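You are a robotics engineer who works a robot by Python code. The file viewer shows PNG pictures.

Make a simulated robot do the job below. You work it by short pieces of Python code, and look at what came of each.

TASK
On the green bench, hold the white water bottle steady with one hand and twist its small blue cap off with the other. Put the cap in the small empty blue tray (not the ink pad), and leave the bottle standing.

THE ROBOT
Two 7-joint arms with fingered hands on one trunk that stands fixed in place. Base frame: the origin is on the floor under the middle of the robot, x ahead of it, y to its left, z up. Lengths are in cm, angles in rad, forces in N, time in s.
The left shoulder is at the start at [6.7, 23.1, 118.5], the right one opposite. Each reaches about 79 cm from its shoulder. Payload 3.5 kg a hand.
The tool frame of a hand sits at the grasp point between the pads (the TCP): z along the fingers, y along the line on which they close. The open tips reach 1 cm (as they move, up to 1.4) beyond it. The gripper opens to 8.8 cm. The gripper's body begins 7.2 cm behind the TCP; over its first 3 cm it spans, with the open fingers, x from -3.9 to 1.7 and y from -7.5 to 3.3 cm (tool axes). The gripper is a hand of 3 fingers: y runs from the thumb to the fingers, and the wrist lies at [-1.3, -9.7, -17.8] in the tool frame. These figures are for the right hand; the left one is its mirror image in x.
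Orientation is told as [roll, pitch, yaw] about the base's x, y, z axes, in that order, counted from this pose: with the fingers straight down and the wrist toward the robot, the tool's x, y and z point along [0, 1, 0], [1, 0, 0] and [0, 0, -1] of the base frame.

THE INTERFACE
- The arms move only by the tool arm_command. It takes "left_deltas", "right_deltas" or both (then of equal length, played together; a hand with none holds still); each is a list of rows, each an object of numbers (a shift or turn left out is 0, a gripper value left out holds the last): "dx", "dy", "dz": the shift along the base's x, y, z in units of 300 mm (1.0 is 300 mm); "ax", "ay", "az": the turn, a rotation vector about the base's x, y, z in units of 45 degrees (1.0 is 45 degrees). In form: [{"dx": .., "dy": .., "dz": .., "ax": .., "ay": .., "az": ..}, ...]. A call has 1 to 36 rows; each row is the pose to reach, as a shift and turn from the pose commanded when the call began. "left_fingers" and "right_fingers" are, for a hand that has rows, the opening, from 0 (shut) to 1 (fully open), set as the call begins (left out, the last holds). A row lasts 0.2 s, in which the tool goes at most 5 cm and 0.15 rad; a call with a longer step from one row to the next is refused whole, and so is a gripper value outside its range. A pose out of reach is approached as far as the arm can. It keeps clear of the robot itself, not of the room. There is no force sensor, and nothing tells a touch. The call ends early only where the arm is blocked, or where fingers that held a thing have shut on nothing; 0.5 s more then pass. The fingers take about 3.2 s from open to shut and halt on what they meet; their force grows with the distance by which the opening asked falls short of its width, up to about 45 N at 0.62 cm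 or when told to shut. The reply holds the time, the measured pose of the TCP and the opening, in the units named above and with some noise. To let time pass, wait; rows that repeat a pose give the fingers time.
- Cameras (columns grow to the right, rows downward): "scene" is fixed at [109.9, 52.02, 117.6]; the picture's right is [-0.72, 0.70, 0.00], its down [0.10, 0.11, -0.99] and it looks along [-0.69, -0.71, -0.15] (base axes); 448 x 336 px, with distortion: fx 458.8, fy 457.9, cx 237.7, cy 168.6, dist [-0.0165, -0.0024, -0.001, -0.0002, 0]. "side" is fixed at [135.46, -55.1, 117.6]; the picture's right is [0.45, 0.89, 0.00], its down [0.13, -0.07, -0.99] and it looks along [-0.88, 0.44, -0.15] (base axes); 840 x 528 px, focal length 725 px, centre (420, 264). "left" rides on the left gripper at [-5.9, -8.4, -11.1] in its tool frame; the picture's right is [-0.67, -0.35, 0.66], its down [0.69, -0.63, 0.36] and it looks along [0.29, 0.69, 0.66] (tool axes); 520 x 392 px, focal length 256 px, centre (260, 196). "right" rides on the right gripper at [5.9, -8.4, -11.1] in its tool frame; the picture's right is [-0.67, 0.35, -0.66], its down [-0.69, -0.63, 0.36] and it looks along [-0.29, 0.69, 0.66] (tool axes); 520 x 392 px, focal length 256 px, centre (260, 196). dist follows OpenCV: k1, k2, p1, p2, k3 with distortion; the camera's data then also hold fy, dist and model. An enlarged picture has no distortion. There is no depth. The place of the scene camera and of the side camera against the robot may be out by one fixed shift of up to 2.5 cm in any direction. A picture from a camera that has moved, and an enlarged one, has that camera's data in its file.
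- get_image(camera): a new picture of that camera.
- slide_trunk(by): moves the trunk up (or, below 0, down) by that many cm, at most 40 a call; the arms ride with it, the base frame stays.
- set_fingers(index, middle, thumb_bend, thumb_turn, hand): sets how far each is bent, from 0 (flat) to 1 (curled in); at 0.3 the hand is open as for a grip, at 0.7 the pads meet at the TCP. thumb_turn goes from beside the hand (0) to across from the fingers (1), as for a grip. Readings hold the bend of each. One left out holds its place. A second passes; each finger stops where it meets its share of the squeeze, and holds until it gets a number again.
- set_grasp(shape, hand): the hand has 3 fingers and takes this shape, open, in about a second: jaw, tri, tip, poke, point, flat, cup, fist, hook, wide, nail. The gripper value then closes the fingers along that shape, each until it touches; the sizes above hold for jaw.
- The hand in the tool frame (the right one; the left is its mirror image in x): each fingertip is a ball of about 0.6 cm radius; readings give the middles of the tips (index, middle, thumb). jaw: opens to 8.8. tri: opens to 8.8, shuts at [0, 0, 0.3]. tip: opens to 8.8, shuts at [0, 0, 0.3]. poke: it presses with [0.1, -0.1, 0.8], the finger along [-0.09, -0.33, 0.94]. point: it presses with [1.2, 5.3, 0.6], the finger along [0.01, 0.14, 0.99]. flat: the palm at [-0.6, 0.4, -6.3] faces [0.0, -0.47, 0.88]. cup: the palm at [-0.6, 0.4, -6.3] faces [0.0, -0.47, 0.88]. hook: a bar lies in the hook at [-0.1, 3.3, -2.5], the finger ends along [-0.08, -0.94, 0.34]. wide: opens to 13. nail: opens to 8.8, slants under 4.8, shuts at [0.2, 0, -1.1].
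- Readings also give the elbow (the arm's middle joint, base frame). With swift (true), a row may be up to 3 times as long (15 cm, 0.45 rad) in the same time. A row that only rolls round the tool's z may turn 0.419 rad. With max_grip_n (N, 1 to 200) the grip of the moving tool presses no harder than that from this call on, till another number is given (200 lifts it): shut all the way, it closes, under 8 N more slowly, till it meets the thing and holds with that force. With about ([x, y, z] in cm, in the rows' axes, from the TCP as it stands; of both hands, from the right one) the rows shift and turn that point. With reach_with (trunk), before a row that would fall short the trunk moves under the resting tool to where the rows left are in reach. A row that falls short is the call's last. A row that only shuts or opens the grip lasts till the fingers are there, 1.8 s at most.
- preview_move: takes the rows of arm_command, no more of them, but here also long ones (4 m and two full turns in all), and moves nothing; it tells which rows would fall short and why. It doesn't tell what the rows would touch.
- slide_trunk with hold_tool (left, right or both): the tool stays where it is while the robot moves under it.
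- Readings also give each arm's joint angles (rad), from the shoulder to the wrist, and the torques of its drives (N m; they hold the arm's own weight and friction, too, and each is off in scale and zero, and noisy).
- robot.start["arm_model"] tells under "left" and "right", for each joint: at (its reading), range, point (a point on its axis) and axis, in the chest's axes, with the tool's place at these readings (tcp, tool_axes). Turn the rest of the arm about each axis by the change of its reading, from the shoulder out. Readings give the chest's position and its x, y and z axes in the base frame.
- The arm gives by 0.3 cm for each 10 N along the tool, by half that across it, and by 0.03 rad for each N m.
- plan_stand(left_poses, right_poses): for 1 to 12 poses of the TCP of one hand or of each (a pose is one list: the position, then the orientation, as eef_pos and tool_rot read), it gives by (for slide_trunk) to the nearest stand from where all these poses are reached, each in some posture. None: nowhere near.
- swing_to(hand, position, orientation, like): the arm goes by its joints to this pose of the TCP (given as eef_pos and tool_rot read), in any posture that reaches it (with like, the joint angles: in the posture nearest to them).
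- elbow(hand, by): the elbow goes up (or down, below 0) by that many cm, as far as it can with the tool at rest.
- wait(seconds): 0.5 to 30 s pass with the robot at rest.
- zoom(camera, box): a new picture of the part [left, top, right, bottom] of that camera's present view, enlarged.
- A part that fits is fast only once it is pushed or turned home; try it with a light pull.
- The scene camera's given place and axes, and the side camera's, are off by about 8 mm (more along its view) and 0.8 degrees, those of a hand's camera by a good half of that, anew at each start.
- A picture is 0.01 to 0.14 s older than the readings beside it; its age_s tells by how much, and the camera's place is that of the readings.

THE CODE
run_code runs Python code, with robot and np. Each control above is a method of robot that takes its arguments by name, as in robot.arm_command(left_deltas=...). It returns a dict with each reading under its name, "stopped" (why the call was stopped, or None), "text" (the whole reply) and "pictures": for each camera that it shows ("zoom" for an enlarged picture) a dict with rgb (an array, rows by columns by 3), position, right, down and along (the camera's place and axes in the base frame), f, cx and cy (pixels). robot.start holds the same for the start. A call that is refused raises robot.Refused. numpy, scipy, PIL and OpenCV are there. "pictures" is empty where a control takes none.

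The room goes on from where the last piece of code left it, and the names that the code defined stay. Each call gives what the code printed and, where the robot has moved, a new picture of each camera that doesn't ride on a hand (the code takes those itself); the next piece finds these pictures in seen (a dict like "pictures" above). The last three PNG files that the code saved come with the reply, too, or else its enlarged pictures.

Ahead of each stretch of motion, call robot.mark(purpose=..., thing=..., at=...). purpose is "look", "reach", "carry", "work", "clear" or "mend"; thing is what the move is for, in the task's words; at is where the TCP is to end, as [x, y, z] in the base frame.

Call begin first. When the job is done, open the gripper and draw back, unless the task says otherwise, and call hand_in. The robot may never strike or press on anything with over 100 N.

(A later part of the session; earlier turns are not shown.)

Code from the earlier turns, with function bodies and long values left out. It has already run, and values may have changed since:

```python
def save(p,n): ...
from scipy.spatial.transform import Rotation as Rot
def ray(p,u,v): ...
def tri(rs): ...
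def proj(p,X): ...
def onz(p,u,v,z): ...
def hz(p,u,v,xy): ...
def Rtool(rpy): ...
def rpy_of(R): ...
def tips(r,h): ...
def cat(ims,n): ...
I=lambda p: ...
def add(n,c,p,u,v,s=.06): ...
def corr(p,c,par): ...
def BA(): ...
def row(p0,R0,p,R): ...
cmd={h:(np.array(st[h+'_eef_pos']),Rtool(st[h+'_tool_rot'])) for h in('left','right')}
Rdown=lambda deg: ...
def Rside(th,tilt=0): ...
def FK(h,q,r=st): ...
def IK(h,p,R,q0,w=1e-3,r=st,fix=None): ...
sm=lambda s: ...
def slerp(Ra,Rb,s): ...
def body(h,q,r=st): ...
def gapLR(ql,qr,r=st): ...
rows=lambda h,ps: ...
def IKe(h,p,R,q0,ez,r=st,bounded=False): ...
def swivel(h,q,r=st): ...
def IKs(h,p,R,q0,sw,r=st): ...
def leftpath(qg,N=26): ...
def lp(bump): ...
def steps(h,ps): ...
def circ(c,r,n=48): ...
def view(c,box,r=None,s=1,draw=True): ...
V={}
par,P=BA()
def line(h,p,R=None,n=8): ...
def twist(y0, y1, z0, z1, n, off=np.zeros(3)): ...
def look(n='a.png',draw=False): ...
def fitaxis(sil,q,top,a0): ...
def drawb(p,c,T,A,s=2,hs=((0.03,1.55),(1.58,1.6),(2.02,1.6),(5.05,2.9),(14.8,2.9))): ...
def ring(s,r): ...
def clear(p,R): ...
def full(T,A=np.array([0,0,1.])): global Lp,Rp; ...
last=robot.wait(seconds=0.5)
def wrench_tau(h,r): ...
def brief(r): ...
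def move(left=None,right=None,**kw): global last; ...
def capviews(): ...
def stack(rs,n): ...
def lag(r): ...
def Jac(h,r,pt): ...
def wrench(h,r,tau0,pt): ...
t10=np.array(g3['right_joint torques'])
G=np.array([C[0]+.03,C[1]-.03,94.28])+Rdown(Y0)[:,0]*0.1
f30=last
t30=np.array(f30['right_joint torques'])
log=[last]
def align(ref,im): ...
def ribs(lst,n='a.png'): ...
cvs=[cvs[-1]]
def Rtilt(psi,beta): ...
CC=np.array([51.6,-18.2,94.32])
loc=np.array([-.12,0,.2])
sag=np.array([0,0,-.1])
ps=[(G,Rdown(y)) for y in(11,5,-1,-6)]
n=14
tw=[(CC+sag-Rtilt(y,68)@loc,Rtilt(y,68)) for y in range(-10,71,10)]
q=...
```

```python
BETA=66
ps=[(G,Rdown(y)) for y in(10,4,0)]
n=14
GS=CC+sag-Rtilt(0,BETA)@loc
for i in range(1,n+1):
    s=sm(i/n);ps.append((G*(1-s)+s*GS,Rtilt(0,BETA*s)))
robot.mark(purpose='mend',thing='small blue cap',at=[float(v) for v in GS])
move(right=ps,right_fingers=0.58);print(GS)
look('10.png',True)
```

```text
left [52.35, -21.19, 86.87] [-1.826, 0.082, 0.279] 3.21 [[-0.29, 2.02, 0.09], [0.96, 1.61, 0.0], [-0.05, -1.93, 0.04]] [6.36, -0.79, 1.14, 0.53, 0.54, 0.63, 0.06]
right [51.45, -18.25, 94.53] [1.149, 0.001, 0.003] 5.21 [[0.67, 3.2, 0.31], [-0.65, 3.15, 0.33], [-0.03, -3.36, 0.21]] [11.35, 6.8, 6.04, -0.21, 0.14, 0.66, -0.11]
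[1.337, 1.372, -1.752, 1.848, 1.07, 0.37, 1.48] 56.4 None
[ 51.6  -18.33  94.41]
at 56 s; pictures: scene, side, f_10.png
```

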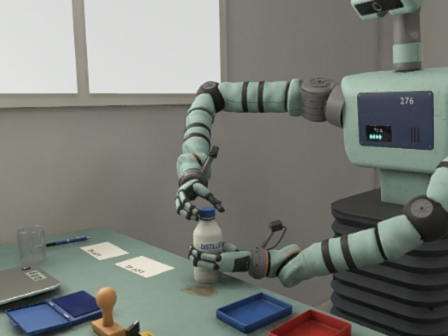

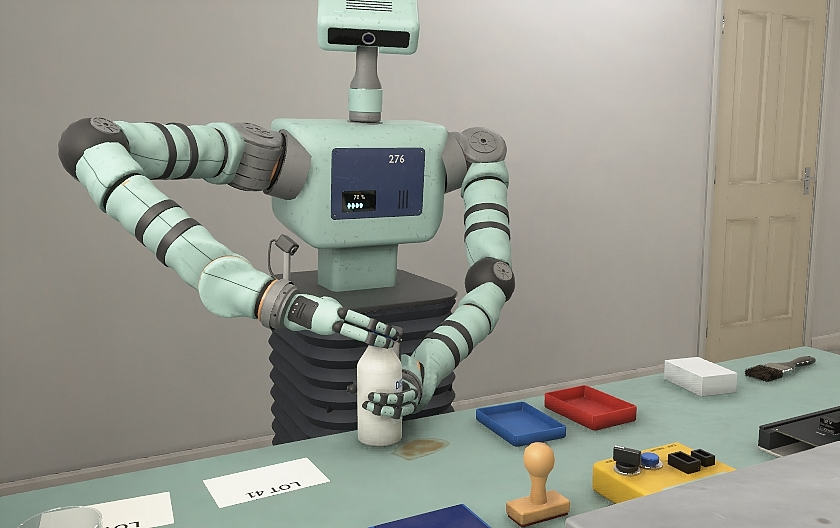

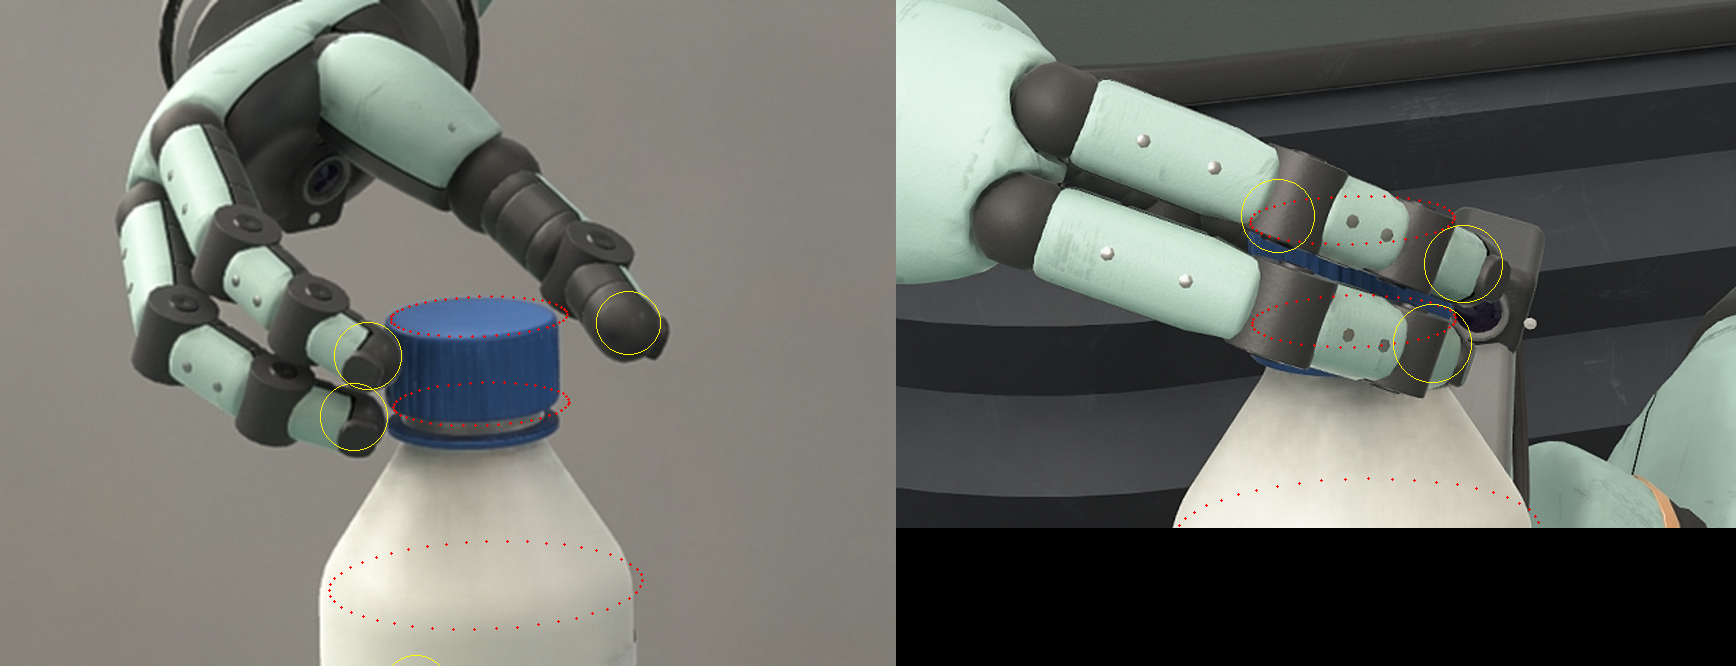

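View /workdir/runs/start0/h_10.png

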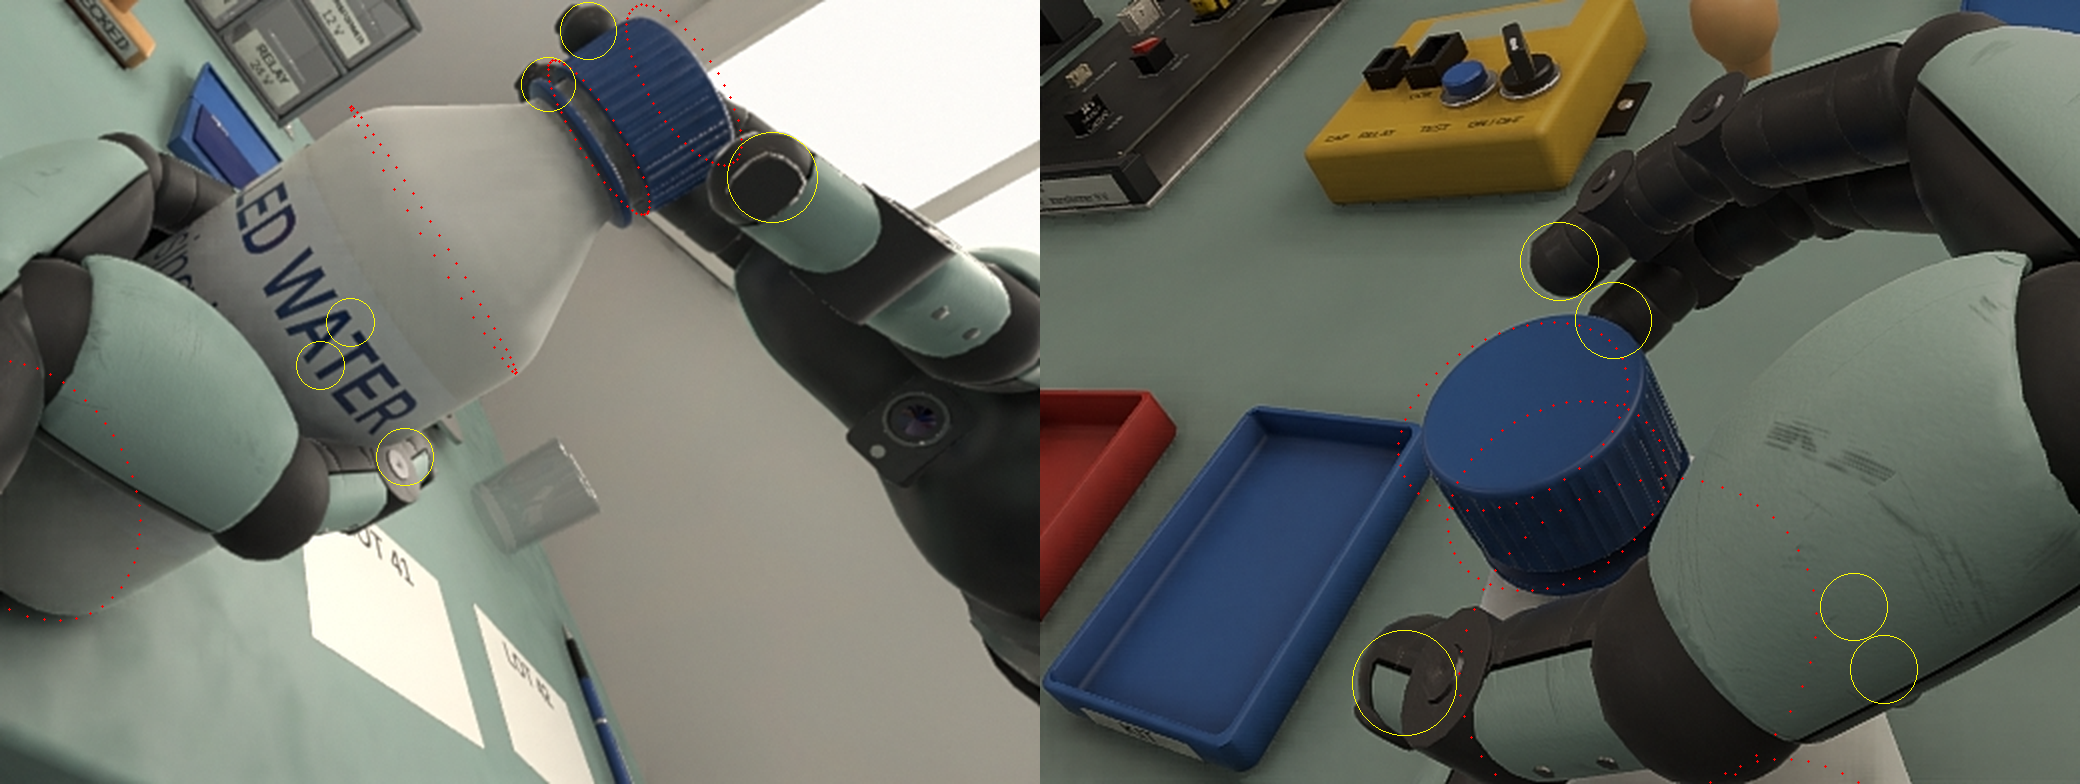

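```python
C,res=tri([ray(corr(V['scene'],'scene',par),472/2,317/2),ray(corr(V['right'],'right',par),(1535-1040)/2,400/2)]);print(C,res)
tp=tips(last,'right');mid=((tp[0]+tp[1])/2+tp[2])/2;print(tp,mid)
d=np.array([C[0],C[1]+.05,94.27])-mid;print(d)
GS=cmd['right'][0]+d
robot.mark(purpose='reach',thing='small blue cap',at=[float(v) for v in GS])
move(right=line('right',GS,n=2));fs=last;print(tips(last,'right'))
move(right=[cmd['right']],right_fingers=0);print(tips(last,'right'))
look('11.png',True)
```

```text
[ 51.7  -18.46  95.11] [array([ 0.07, -0.06,  0.01]), array([-0.07,  0.06, -0.01])]
[[ 54.65 -17.68  95.01]
 [ 54.6  -18.21  93.8 ]
 [ 48.09 -18.08  94.42]] [ 51.36 -18.01  94.41]
[ 0.35 -0.4  -0.14]
left [52.35, -21.19, 86.87] [-1.826, 0.082, 0.279] 3.21 [[-0.29, 2.02, 0.09], [0.96, 1.61, 0.0], [-0.05, -1.93, 0.04]] [5.96, -0.24, 1.26, 0.86, 0.53, 0.67, 0.02]
right [51.87, -18.71, 94.3] [1.149, 0.001, 0.001] 5.21 [[0.67, 3.2, 0.31], [-0.65, 3.15, 0.33], [-0.03, -3.36, 0.21]] [12.43, 6.59, 5.24, -0.18, 0.02, 0.57, -0.01]
[1.349, 1.368, -1.773, 1.826, 1.035, 0.391, 1.51] 57.1 None
[[ 55.07 -18.15  94.78]
 [ 55.02 -18.67  93.57]
 [ 48.51 -18.53  94.19]]
left [52.36, -21.01, 86.85] [-1.826, 0.093, 0.281] 3.16 [[-0.67, 2.11, 0.14], [0.96, 1.61, 0.0], [-0.11, -1.93, -0.04]] [8.54, -1.14, 1.27, 1.34, 0.0, 0.19, -0.06]
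right [51.94, -18.64, 94.25] [1.147, 0.003, 0.003] 1.78 [[0.71, 1.68, 0.37], [-0.7, 1.63, 0.38], [0.13, -1.92, 0.22]] [13.67, 6.93, 6.66, -0.52, 0.16, 1.34, 0.12]
[1.349, 1.367, -1.773, 1.826, 1.037, 0.387, 1.511] 59.0 None
[[ 53.62 -18.01  94.74]
 [ 53.57 -18.58  93.45]
 [ 50.02 -18.39  94.28]]
at 59 s; pictures: scene, side, f_11.png
```

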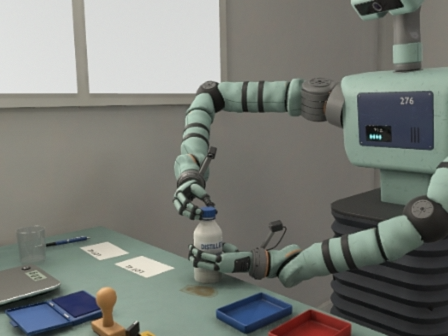

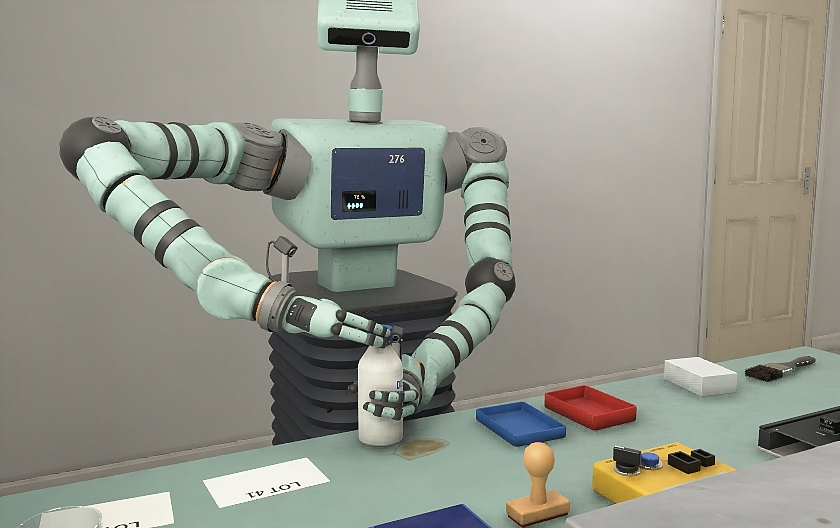

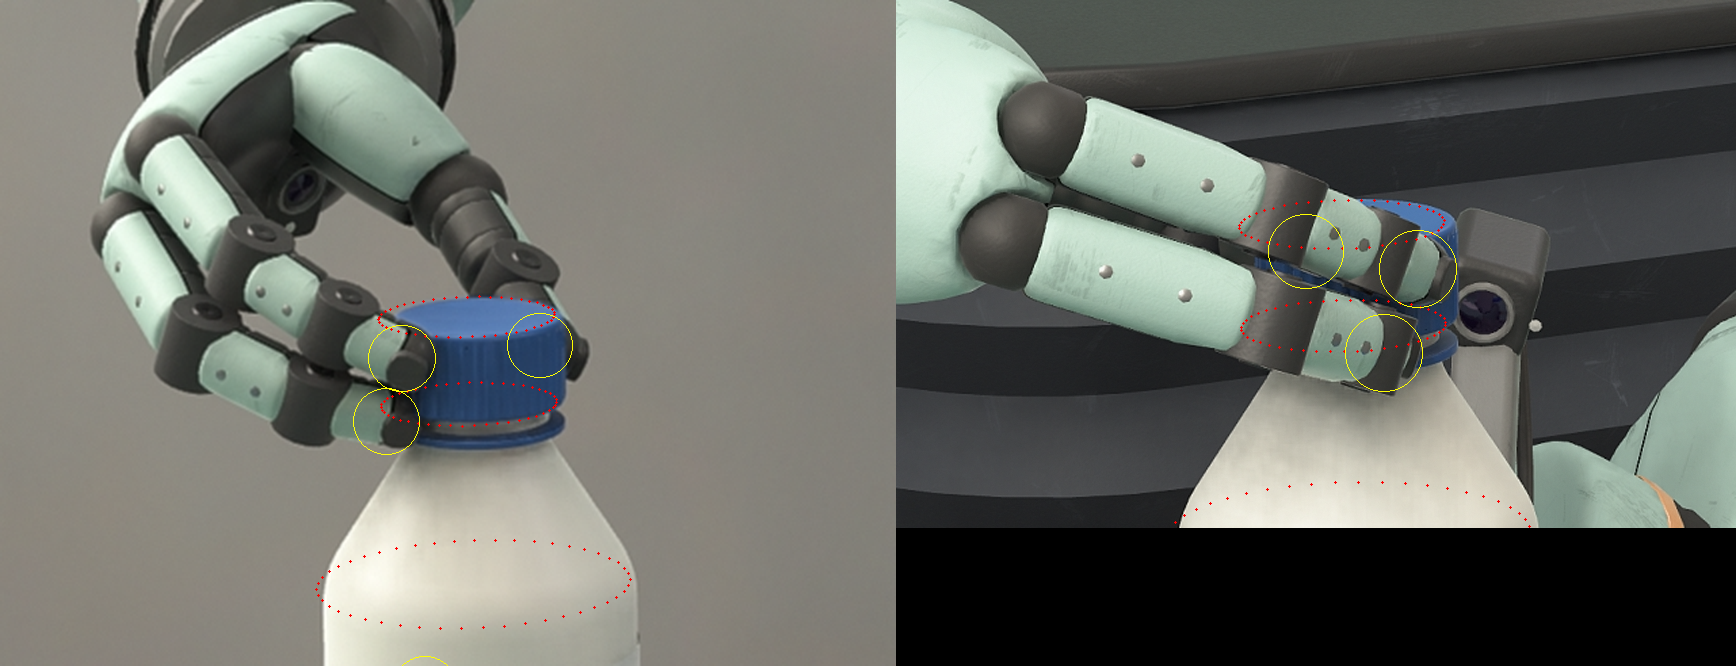

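View /workdir/runs/start0/h_11.png

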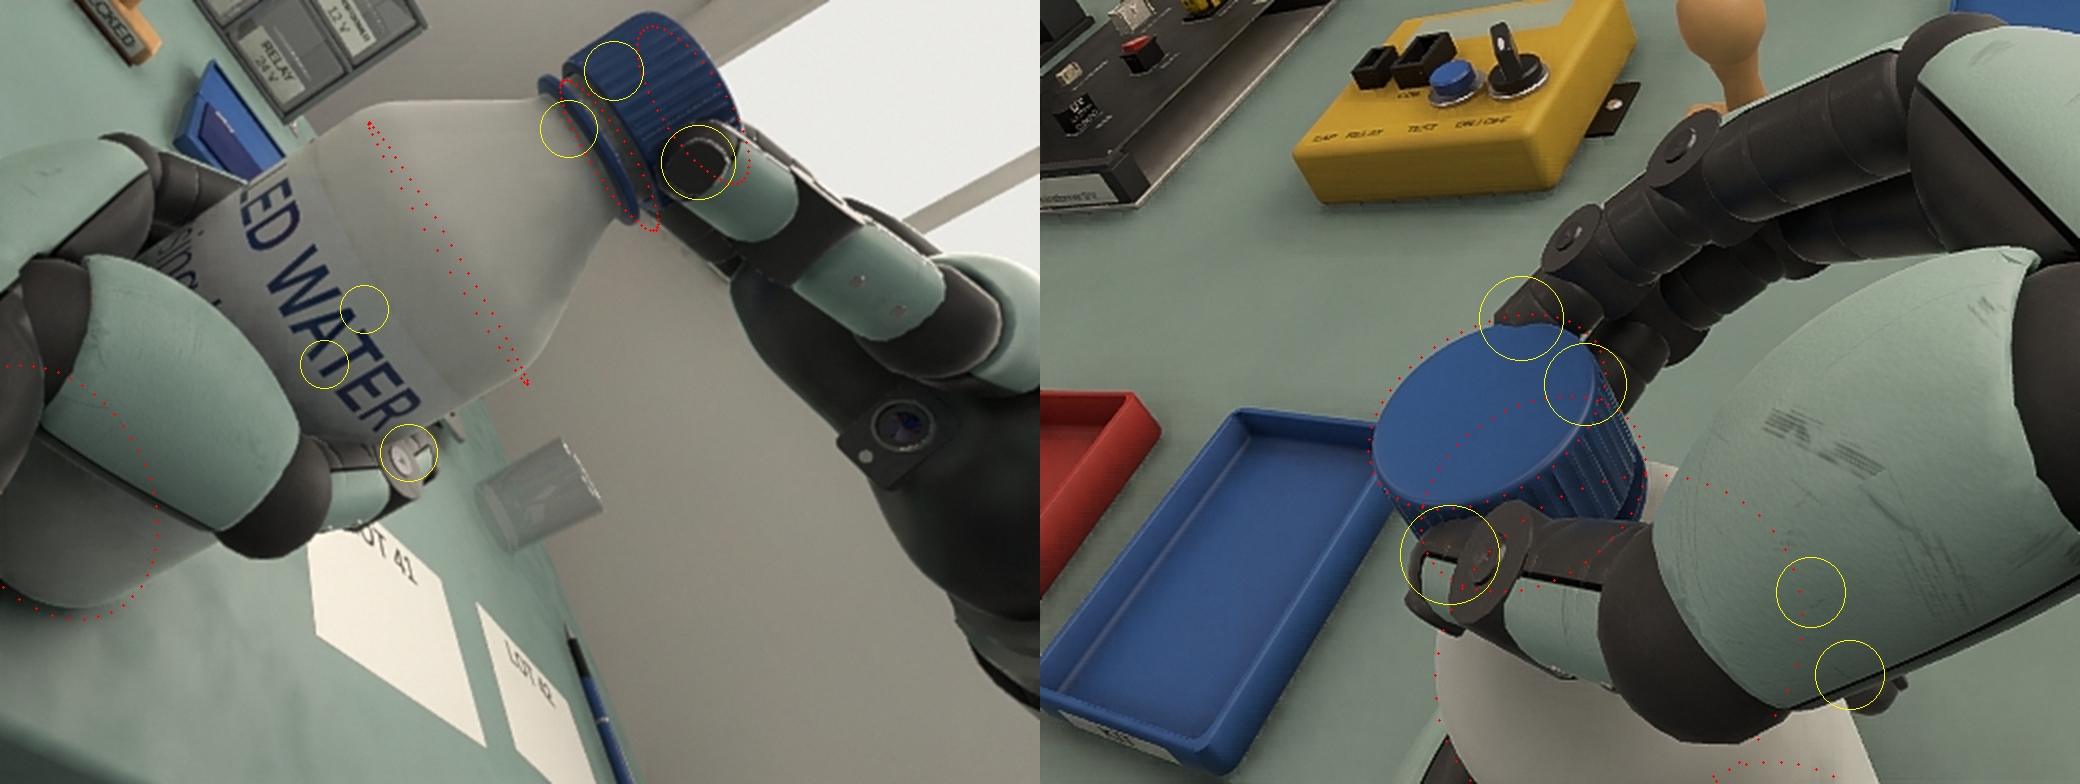

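```python
ts=np.array(fs['right_joint torques']);tl=np.array(last['left_joint torques'])
AX=np.array([51.74,-18.3,94.3]);S0p,S0R=cmd['right']
def about(deg,dz=0):
    D=Rot.from_euler('z',deg,degrees=True).as_matrix();return (AX+D@(S0p-AX)+[0,0,dz],D@S0R)
def capviews():
    return [view('right',[175,205,285,300],s=1,draw=False)[1],view('left',[315,85,425,190],s=1,draw=False)[1],view('scene',[180,195,232,234],s=1,draw=False)[1].resize((527,392))]
def step(a0,a1,n,dz):
    move(right=[about(a0+(a1-a0)*i/n,dz) for i in range(1,n+1)])
    print('ang',a1,'yawlag',round(np.radians(a1)-last['right_tool_rot'][2],3),wrench('right',last,ts,AX)[0],wrench('left',last,tl,AX)[0],tips(last,'right').ravel())
    cvs.append(capviews())
cvs=[capviews()]
robot.mark(purpose='work',thing='small blue cap',at=[float(v) for v in GS])
step(0,7,3,.1)
if last['right_finger_gap']>1.55:step(7,12,2,.15)
stack(cvs,'c.png');ribs(cvs)
```

```text
left [52.5, -21.01, 86.84] [-1.827, 0.089, 0.287] 3.16 [[-0.67, 2.11, 0.14], [0.96, 1.61, 0.0], [-0.11, -1.93, -0.04]] [7.68, -2.47, 0.59, 1.53, -0.13, 0.45, -0.04]
right [51.85, -18.57, 94.35] [1.148, -0.003, 0.115] 1.56 [[0.95, 1.61, 0.38], [-0.86, 1.49, 0.25], [0.1, -2.03, 0.29]] [16.49, 7.0, 9.03, -0.77, 0.5, 2.11, 0.17]
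[1.47, 1.318, -1.927, 1.733, 0.768, 0.545, 1.703] 60.1 None
ang 7 yawlag 0.007 [ 2.2  -0.26  8.65  0.02  0.02  0.46] [-1.06 -0.03 -0.95 -0.03  0.02 -0.33] [ 53.36 -17.65  95.07  53.35 -18.52  93.47  49.8  -18.5   94.32]
left [52.51, -21.02, 86.82] [-1.827, 0.091, 0.292] 3.16 [[-0.67, 2.11, 0.14], [0.96, 1.61, 0.0], [-0.11, -1.93, -0.04]] [7.79, -2.47, 0.69, 1.66, -0.06, 0.69, -0.07]
right [51.96, -18.62, 94.25] [1.148, -0.004, 0.194] 1.55 [[0.95, 1.61, 0.38], [-0.89, 1.47, 0.13], [0.18, -1.97, 0.29]] [16.95, 7.55, 9.07, -0.36, 0.59, 2.28, 0.18]
[1.522, 1.278, -1.998, 1.658, 0.627, 0.66, 1.78] 60.8 None
ang 12 yawlag 0.015 [ 0.64 -0.94  9.93  0.01  0.01  0.5 ] [ 0.4  -1.48 -1.07 -0.03  0.03 -0.38] [ 53.4  -17.59  94.97  53.45 -18.58  93.39  49.96 -18.67  94.29]
[-0.  0.]
[-1.03 -5.44]
[ 0.12 -4.27]
at 61 s; pictures: scene, side, c.png, a.png
```

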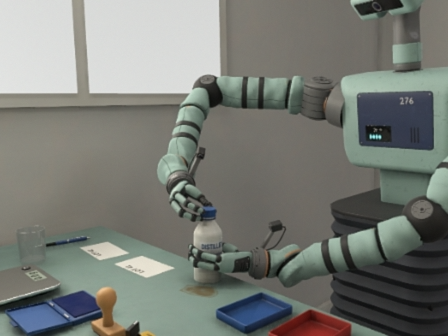

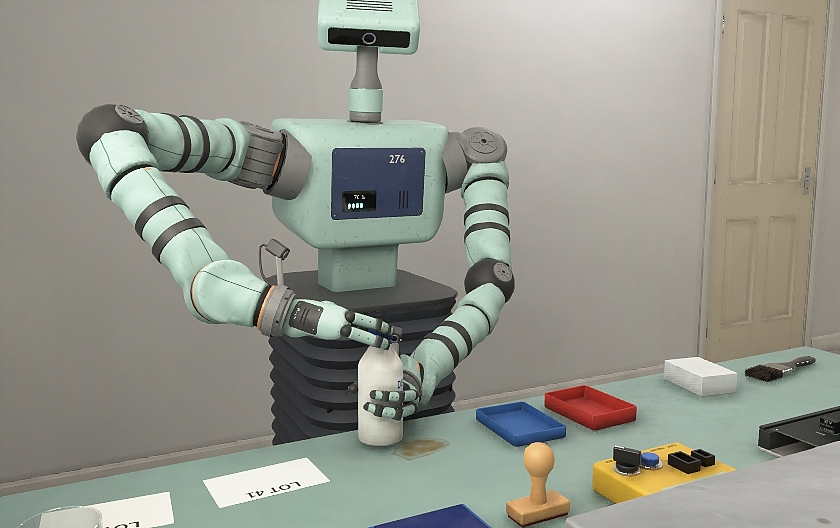

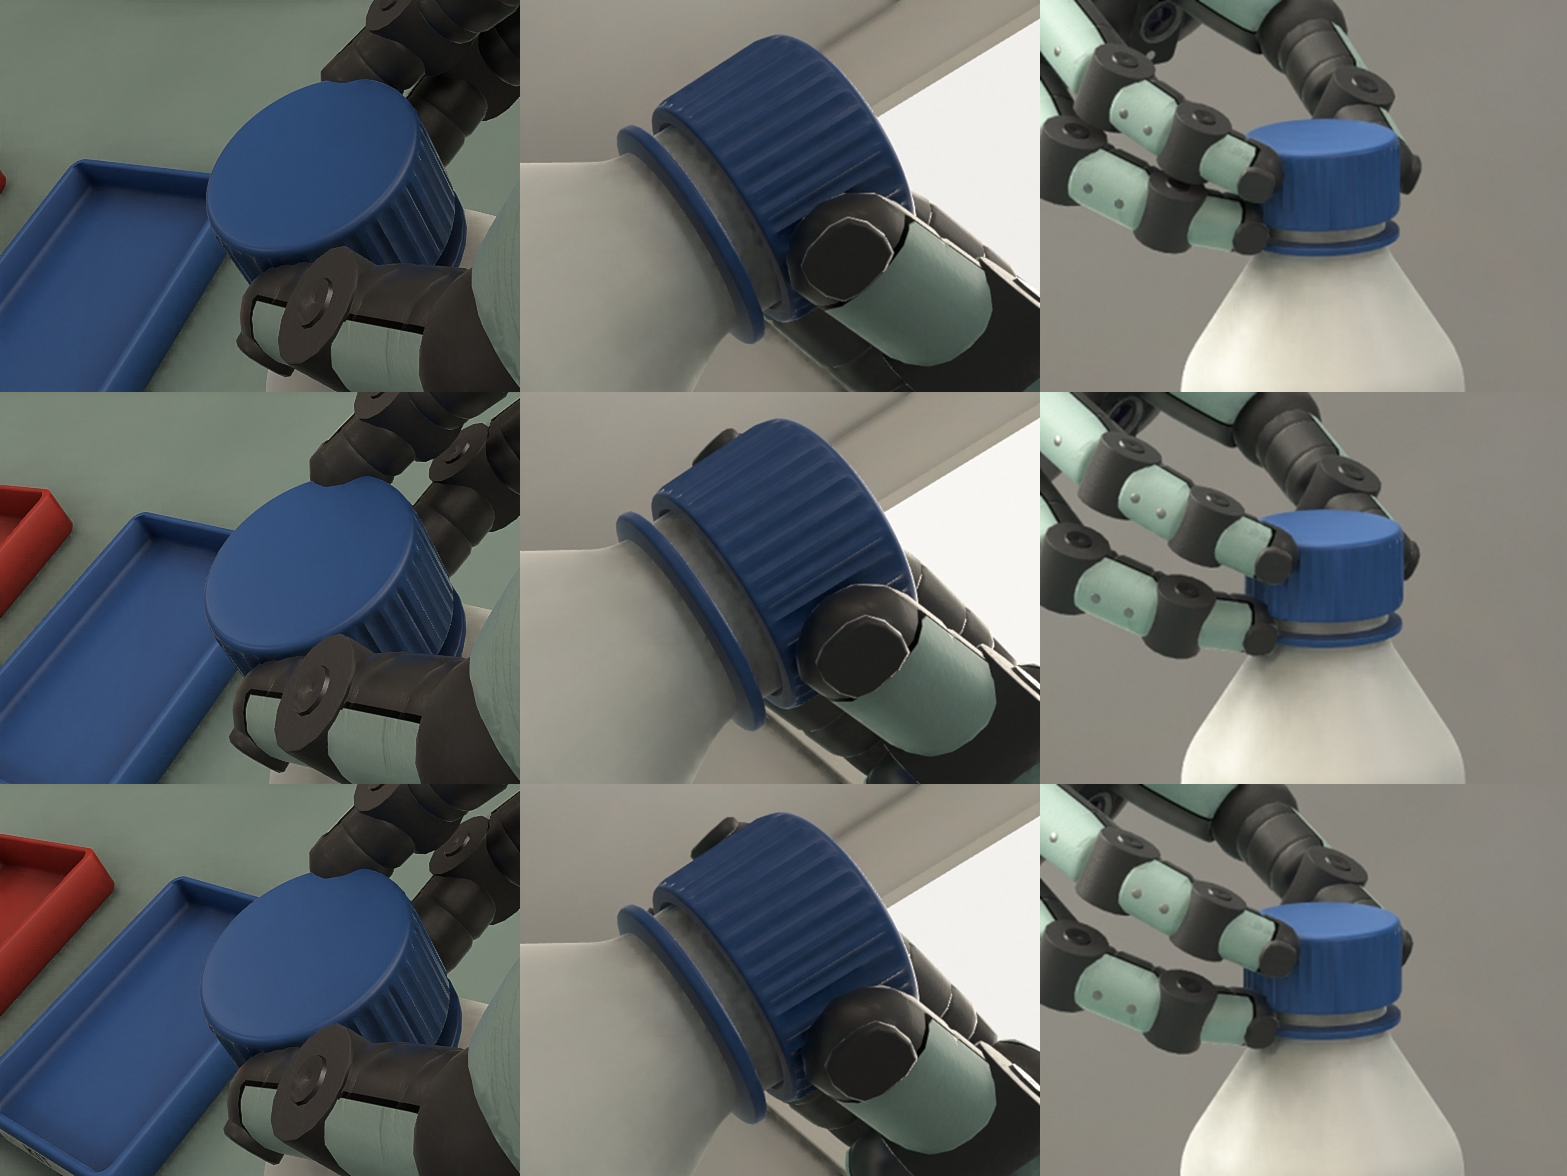

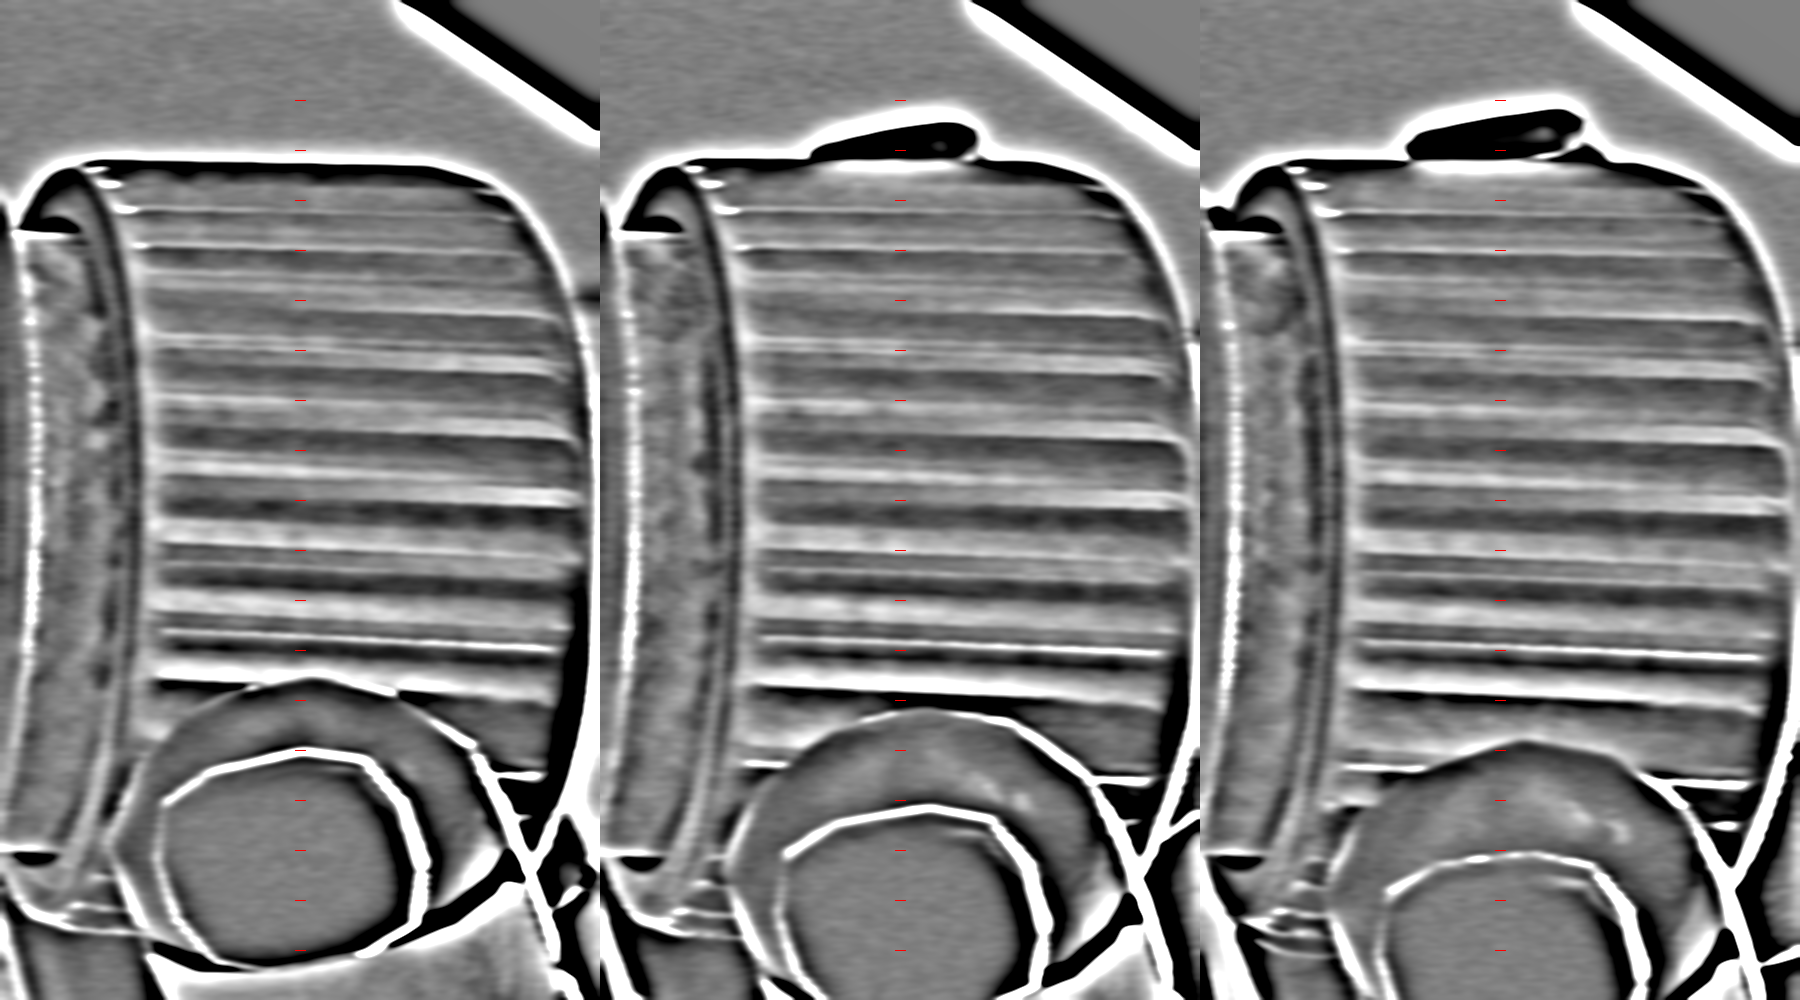

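```python
cvs=[cvs[-1]]
step(12,18,2,.08)
if last['right_finger_gap']>1.35:step(18,24,2,.05)
stack(cvs,'c.png');ribs(cvs)
```

```text
left [52.4, -21.01, 86.87] [-1.83, 0.087, 0.293] 3.19 [[-0.67, 2.11, 0.14], [0.89, 1.58, 0.12], [-0.14, -1.93, -0.05]] [7.84, -1.86, 0.69, 1.34, 0.18, 0.99, -0.1]
right [51.93, -18.61, 94.3] [1.149, 0.003, 0.302] 1.45 [[0.95, 1.61, 0.38], [-0.65, 1.42, 0.27], [0.17, -1.86, 0.24]] [19.97, 5.21, 9.76, -0.61, 0.89, 2.83, 0.11]
[1.567, 1.22, -2.065, 1.555, 0.466, 0.815, 1.852] 61.7 None
ang 18 yawlag 0.012 [ 2.76  1.19 12.12  0.02  0.03  1.07] [ 2.32 -2.92 -2.04 -0.02  0.03 -0.32] [ 53.25 -17.43  95.01  53.29 -18.21  93.59  50.07 -18.89  94.36]
left [52.22, -20.82, 87.0] [-1.834, 0.079, 0.283] 3.17 [[-0.7, 2.04, 0.08], [0.89, 1.58, 0.12], [-0.14, -1.93, -0.05]] [7.78, -0.31, 1.8, -0.28, 1.17, 1.47, 0.14]
right [52.19, -18.58, 94.61] [1.148, 0.007, 0.413] 1.3 [[0.49, 0.43, -0.06], [-0.73, 0.88, 0.1], [-0.09, 0.47, -0.76]] [13.74, 2.96, 5.09, 1.25, -0.23, 1.79, -0.15]
[1.59, 1.15, -2.103, 1.429, 0.325, 0.988, 1.89] 62.6 None
ang 24 yawlag 0.006 [-3.23  2.08  3.    0.04 -0.02  0.69] [ 8.17 -3.67 -3.77 -0.04  0.04 -0.18] [ 52.53 -18.27  95.08  53.08 -18.42  93.9   52.91 -19.06  94.84]
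[0. 0.]
[ -7.4  -14.11]
[-21.96 -35.23]
at 63 s; pictures: scene, side, c.png, a.png
```

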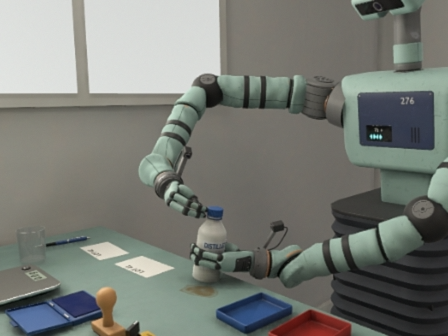

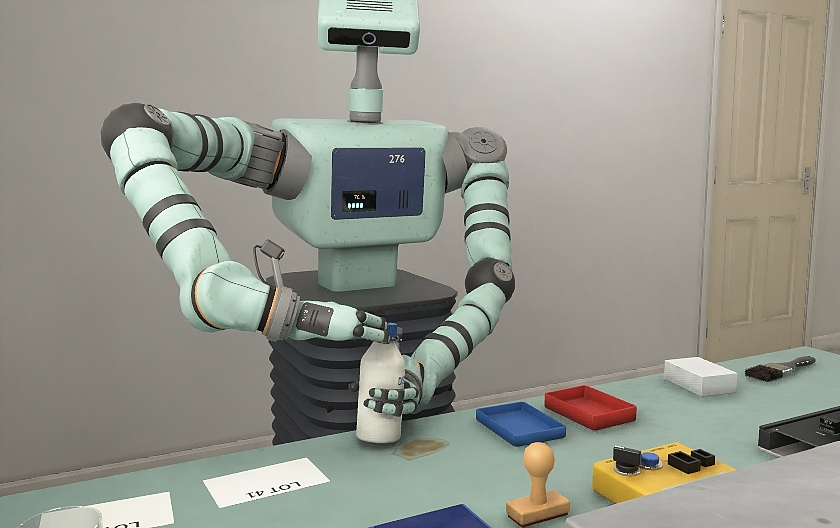

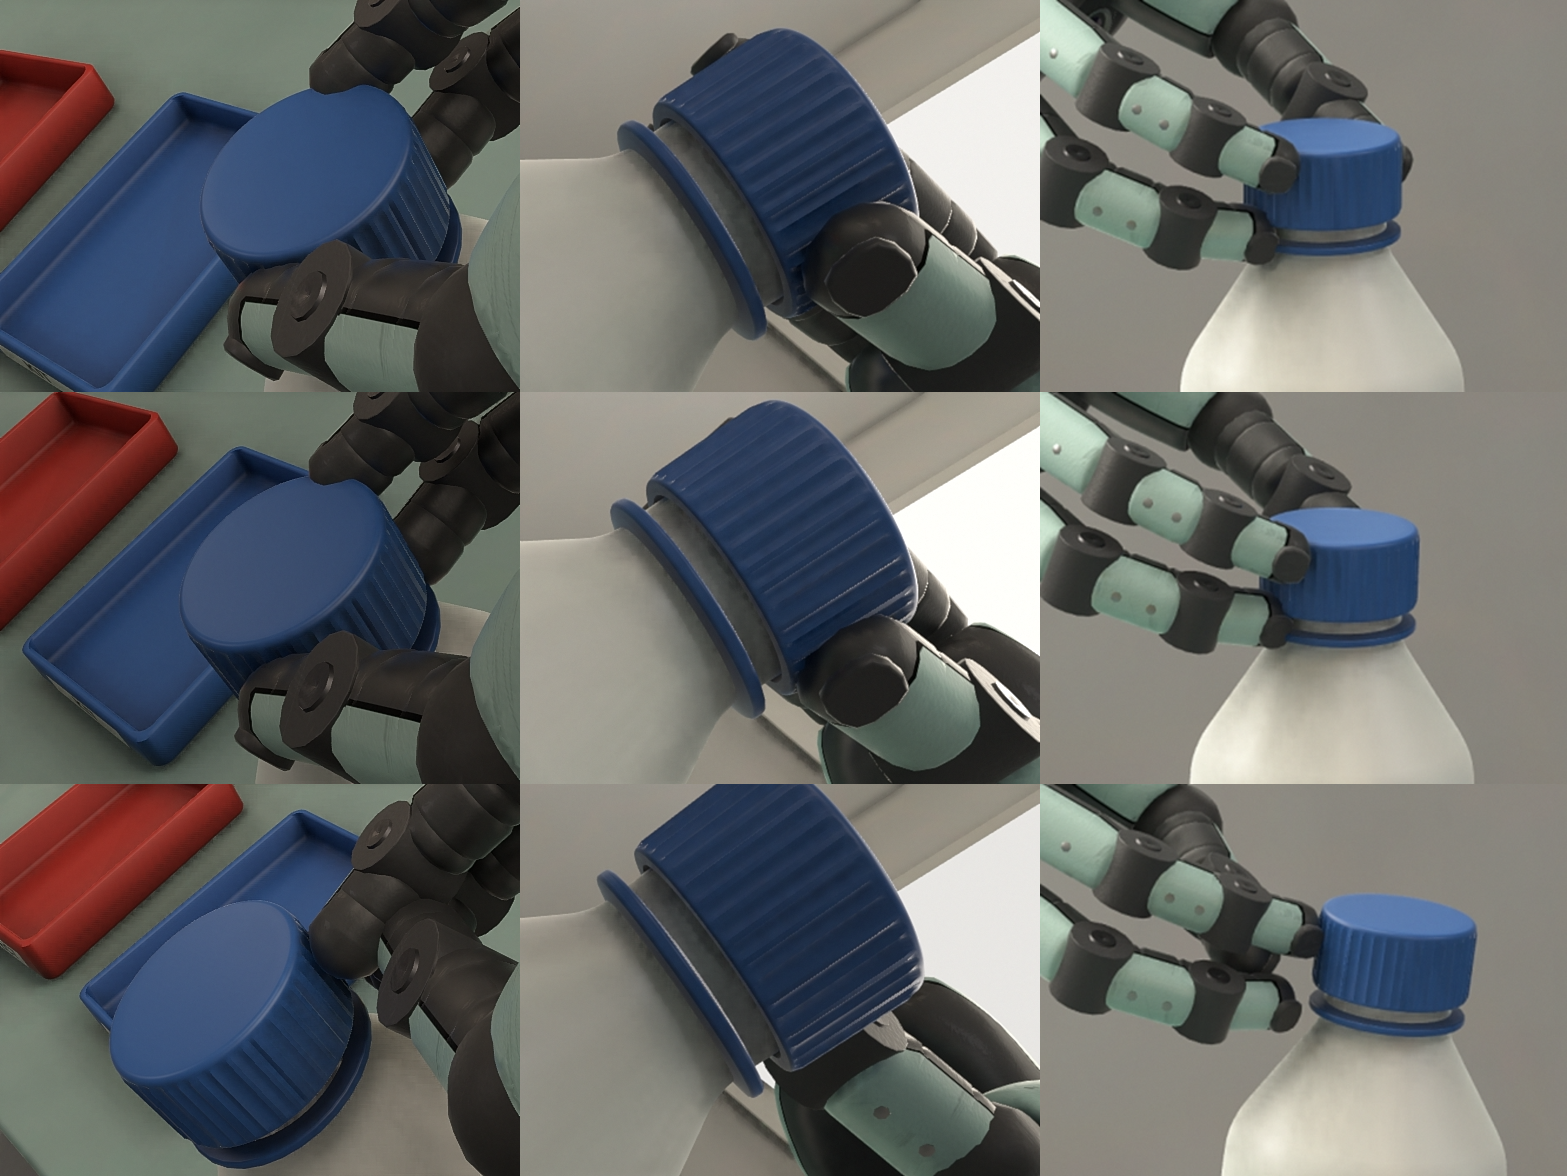

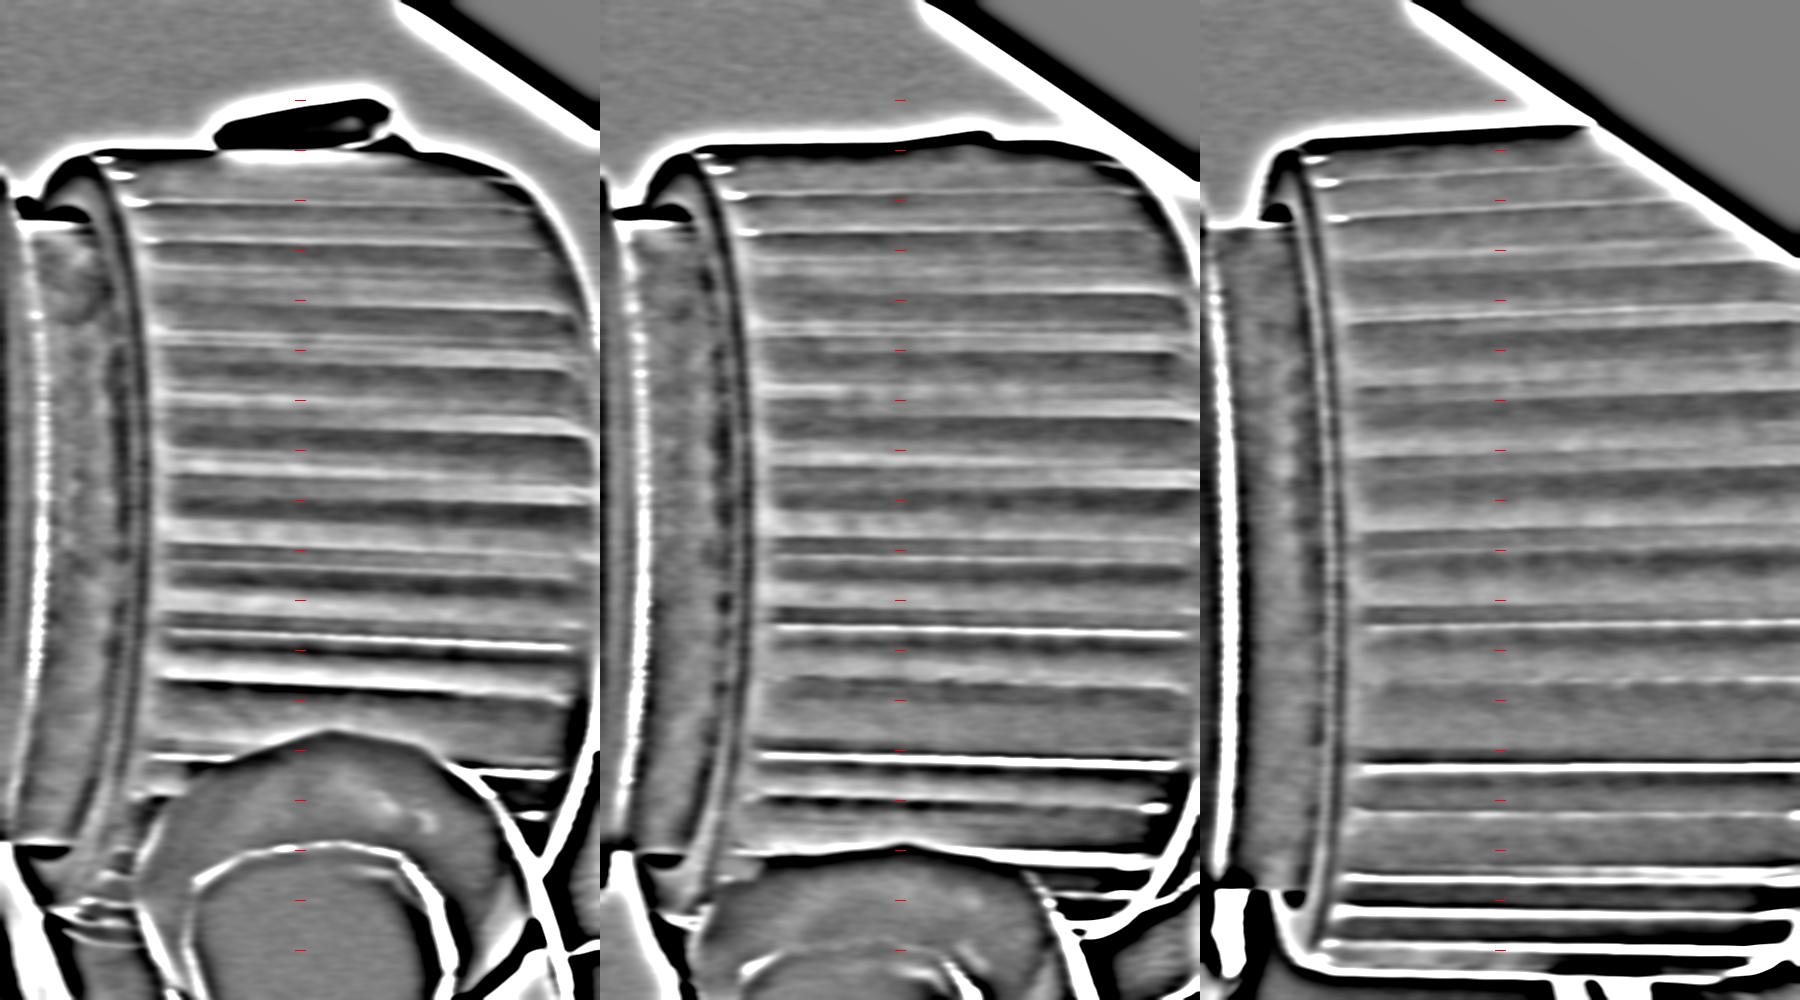

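```python
sq=last
ZS={c:robot.zoom(camera=c,box=b)['pictures']['zoom'] for c,b in dict(scene=[150,170,235,232],side=[270,295,410,365],right=[200,120,480,350]).items()}
p,R=cmd['right'];hd=R[:,2]*[1,1,0];hd/=np.linalg.norm(hd);pn=p-hd*2.8+[0,0,.2]
robot.mark(purpose='mend',thing='small blue cap',at=[float(v) for v in pn])
move(right=[(p+(pn-p)*s,R) for s in(.15,.4,.65,.85,.96,1)],right_fingers=0.62)
full(np.r_[51.7,-18.4,95.1])
```

```text
left [52.43, -21.09, 86.84] [-1.826, 0.083, 0.279] 3.18 [[-0.42, 2.04, 0.09], [1.03, 1.5, 0.1], [-0.35, -1.92, -0.02]] [6.98, -1.9, 1.13, 1.33, 0.31, 0.58, 0.06]
right [53.03, -21.01, 94.78] [1.149, 0.007, 0.418] 5.55 [[0.77, 3.32, 0.42], [-0.76, 3.22, 0.43], [-0.04, -3.39, 0.27]] [15.09, 6.5, 4.28, -1.54, 0.27, 0.5, 0.01]
[1.58, 1.15, -2.114, 1.335, 0.262, 1.093, 1.895] 65.0 None
at 65 s; pictures: scene, side, a.png, b.png, c.png
```

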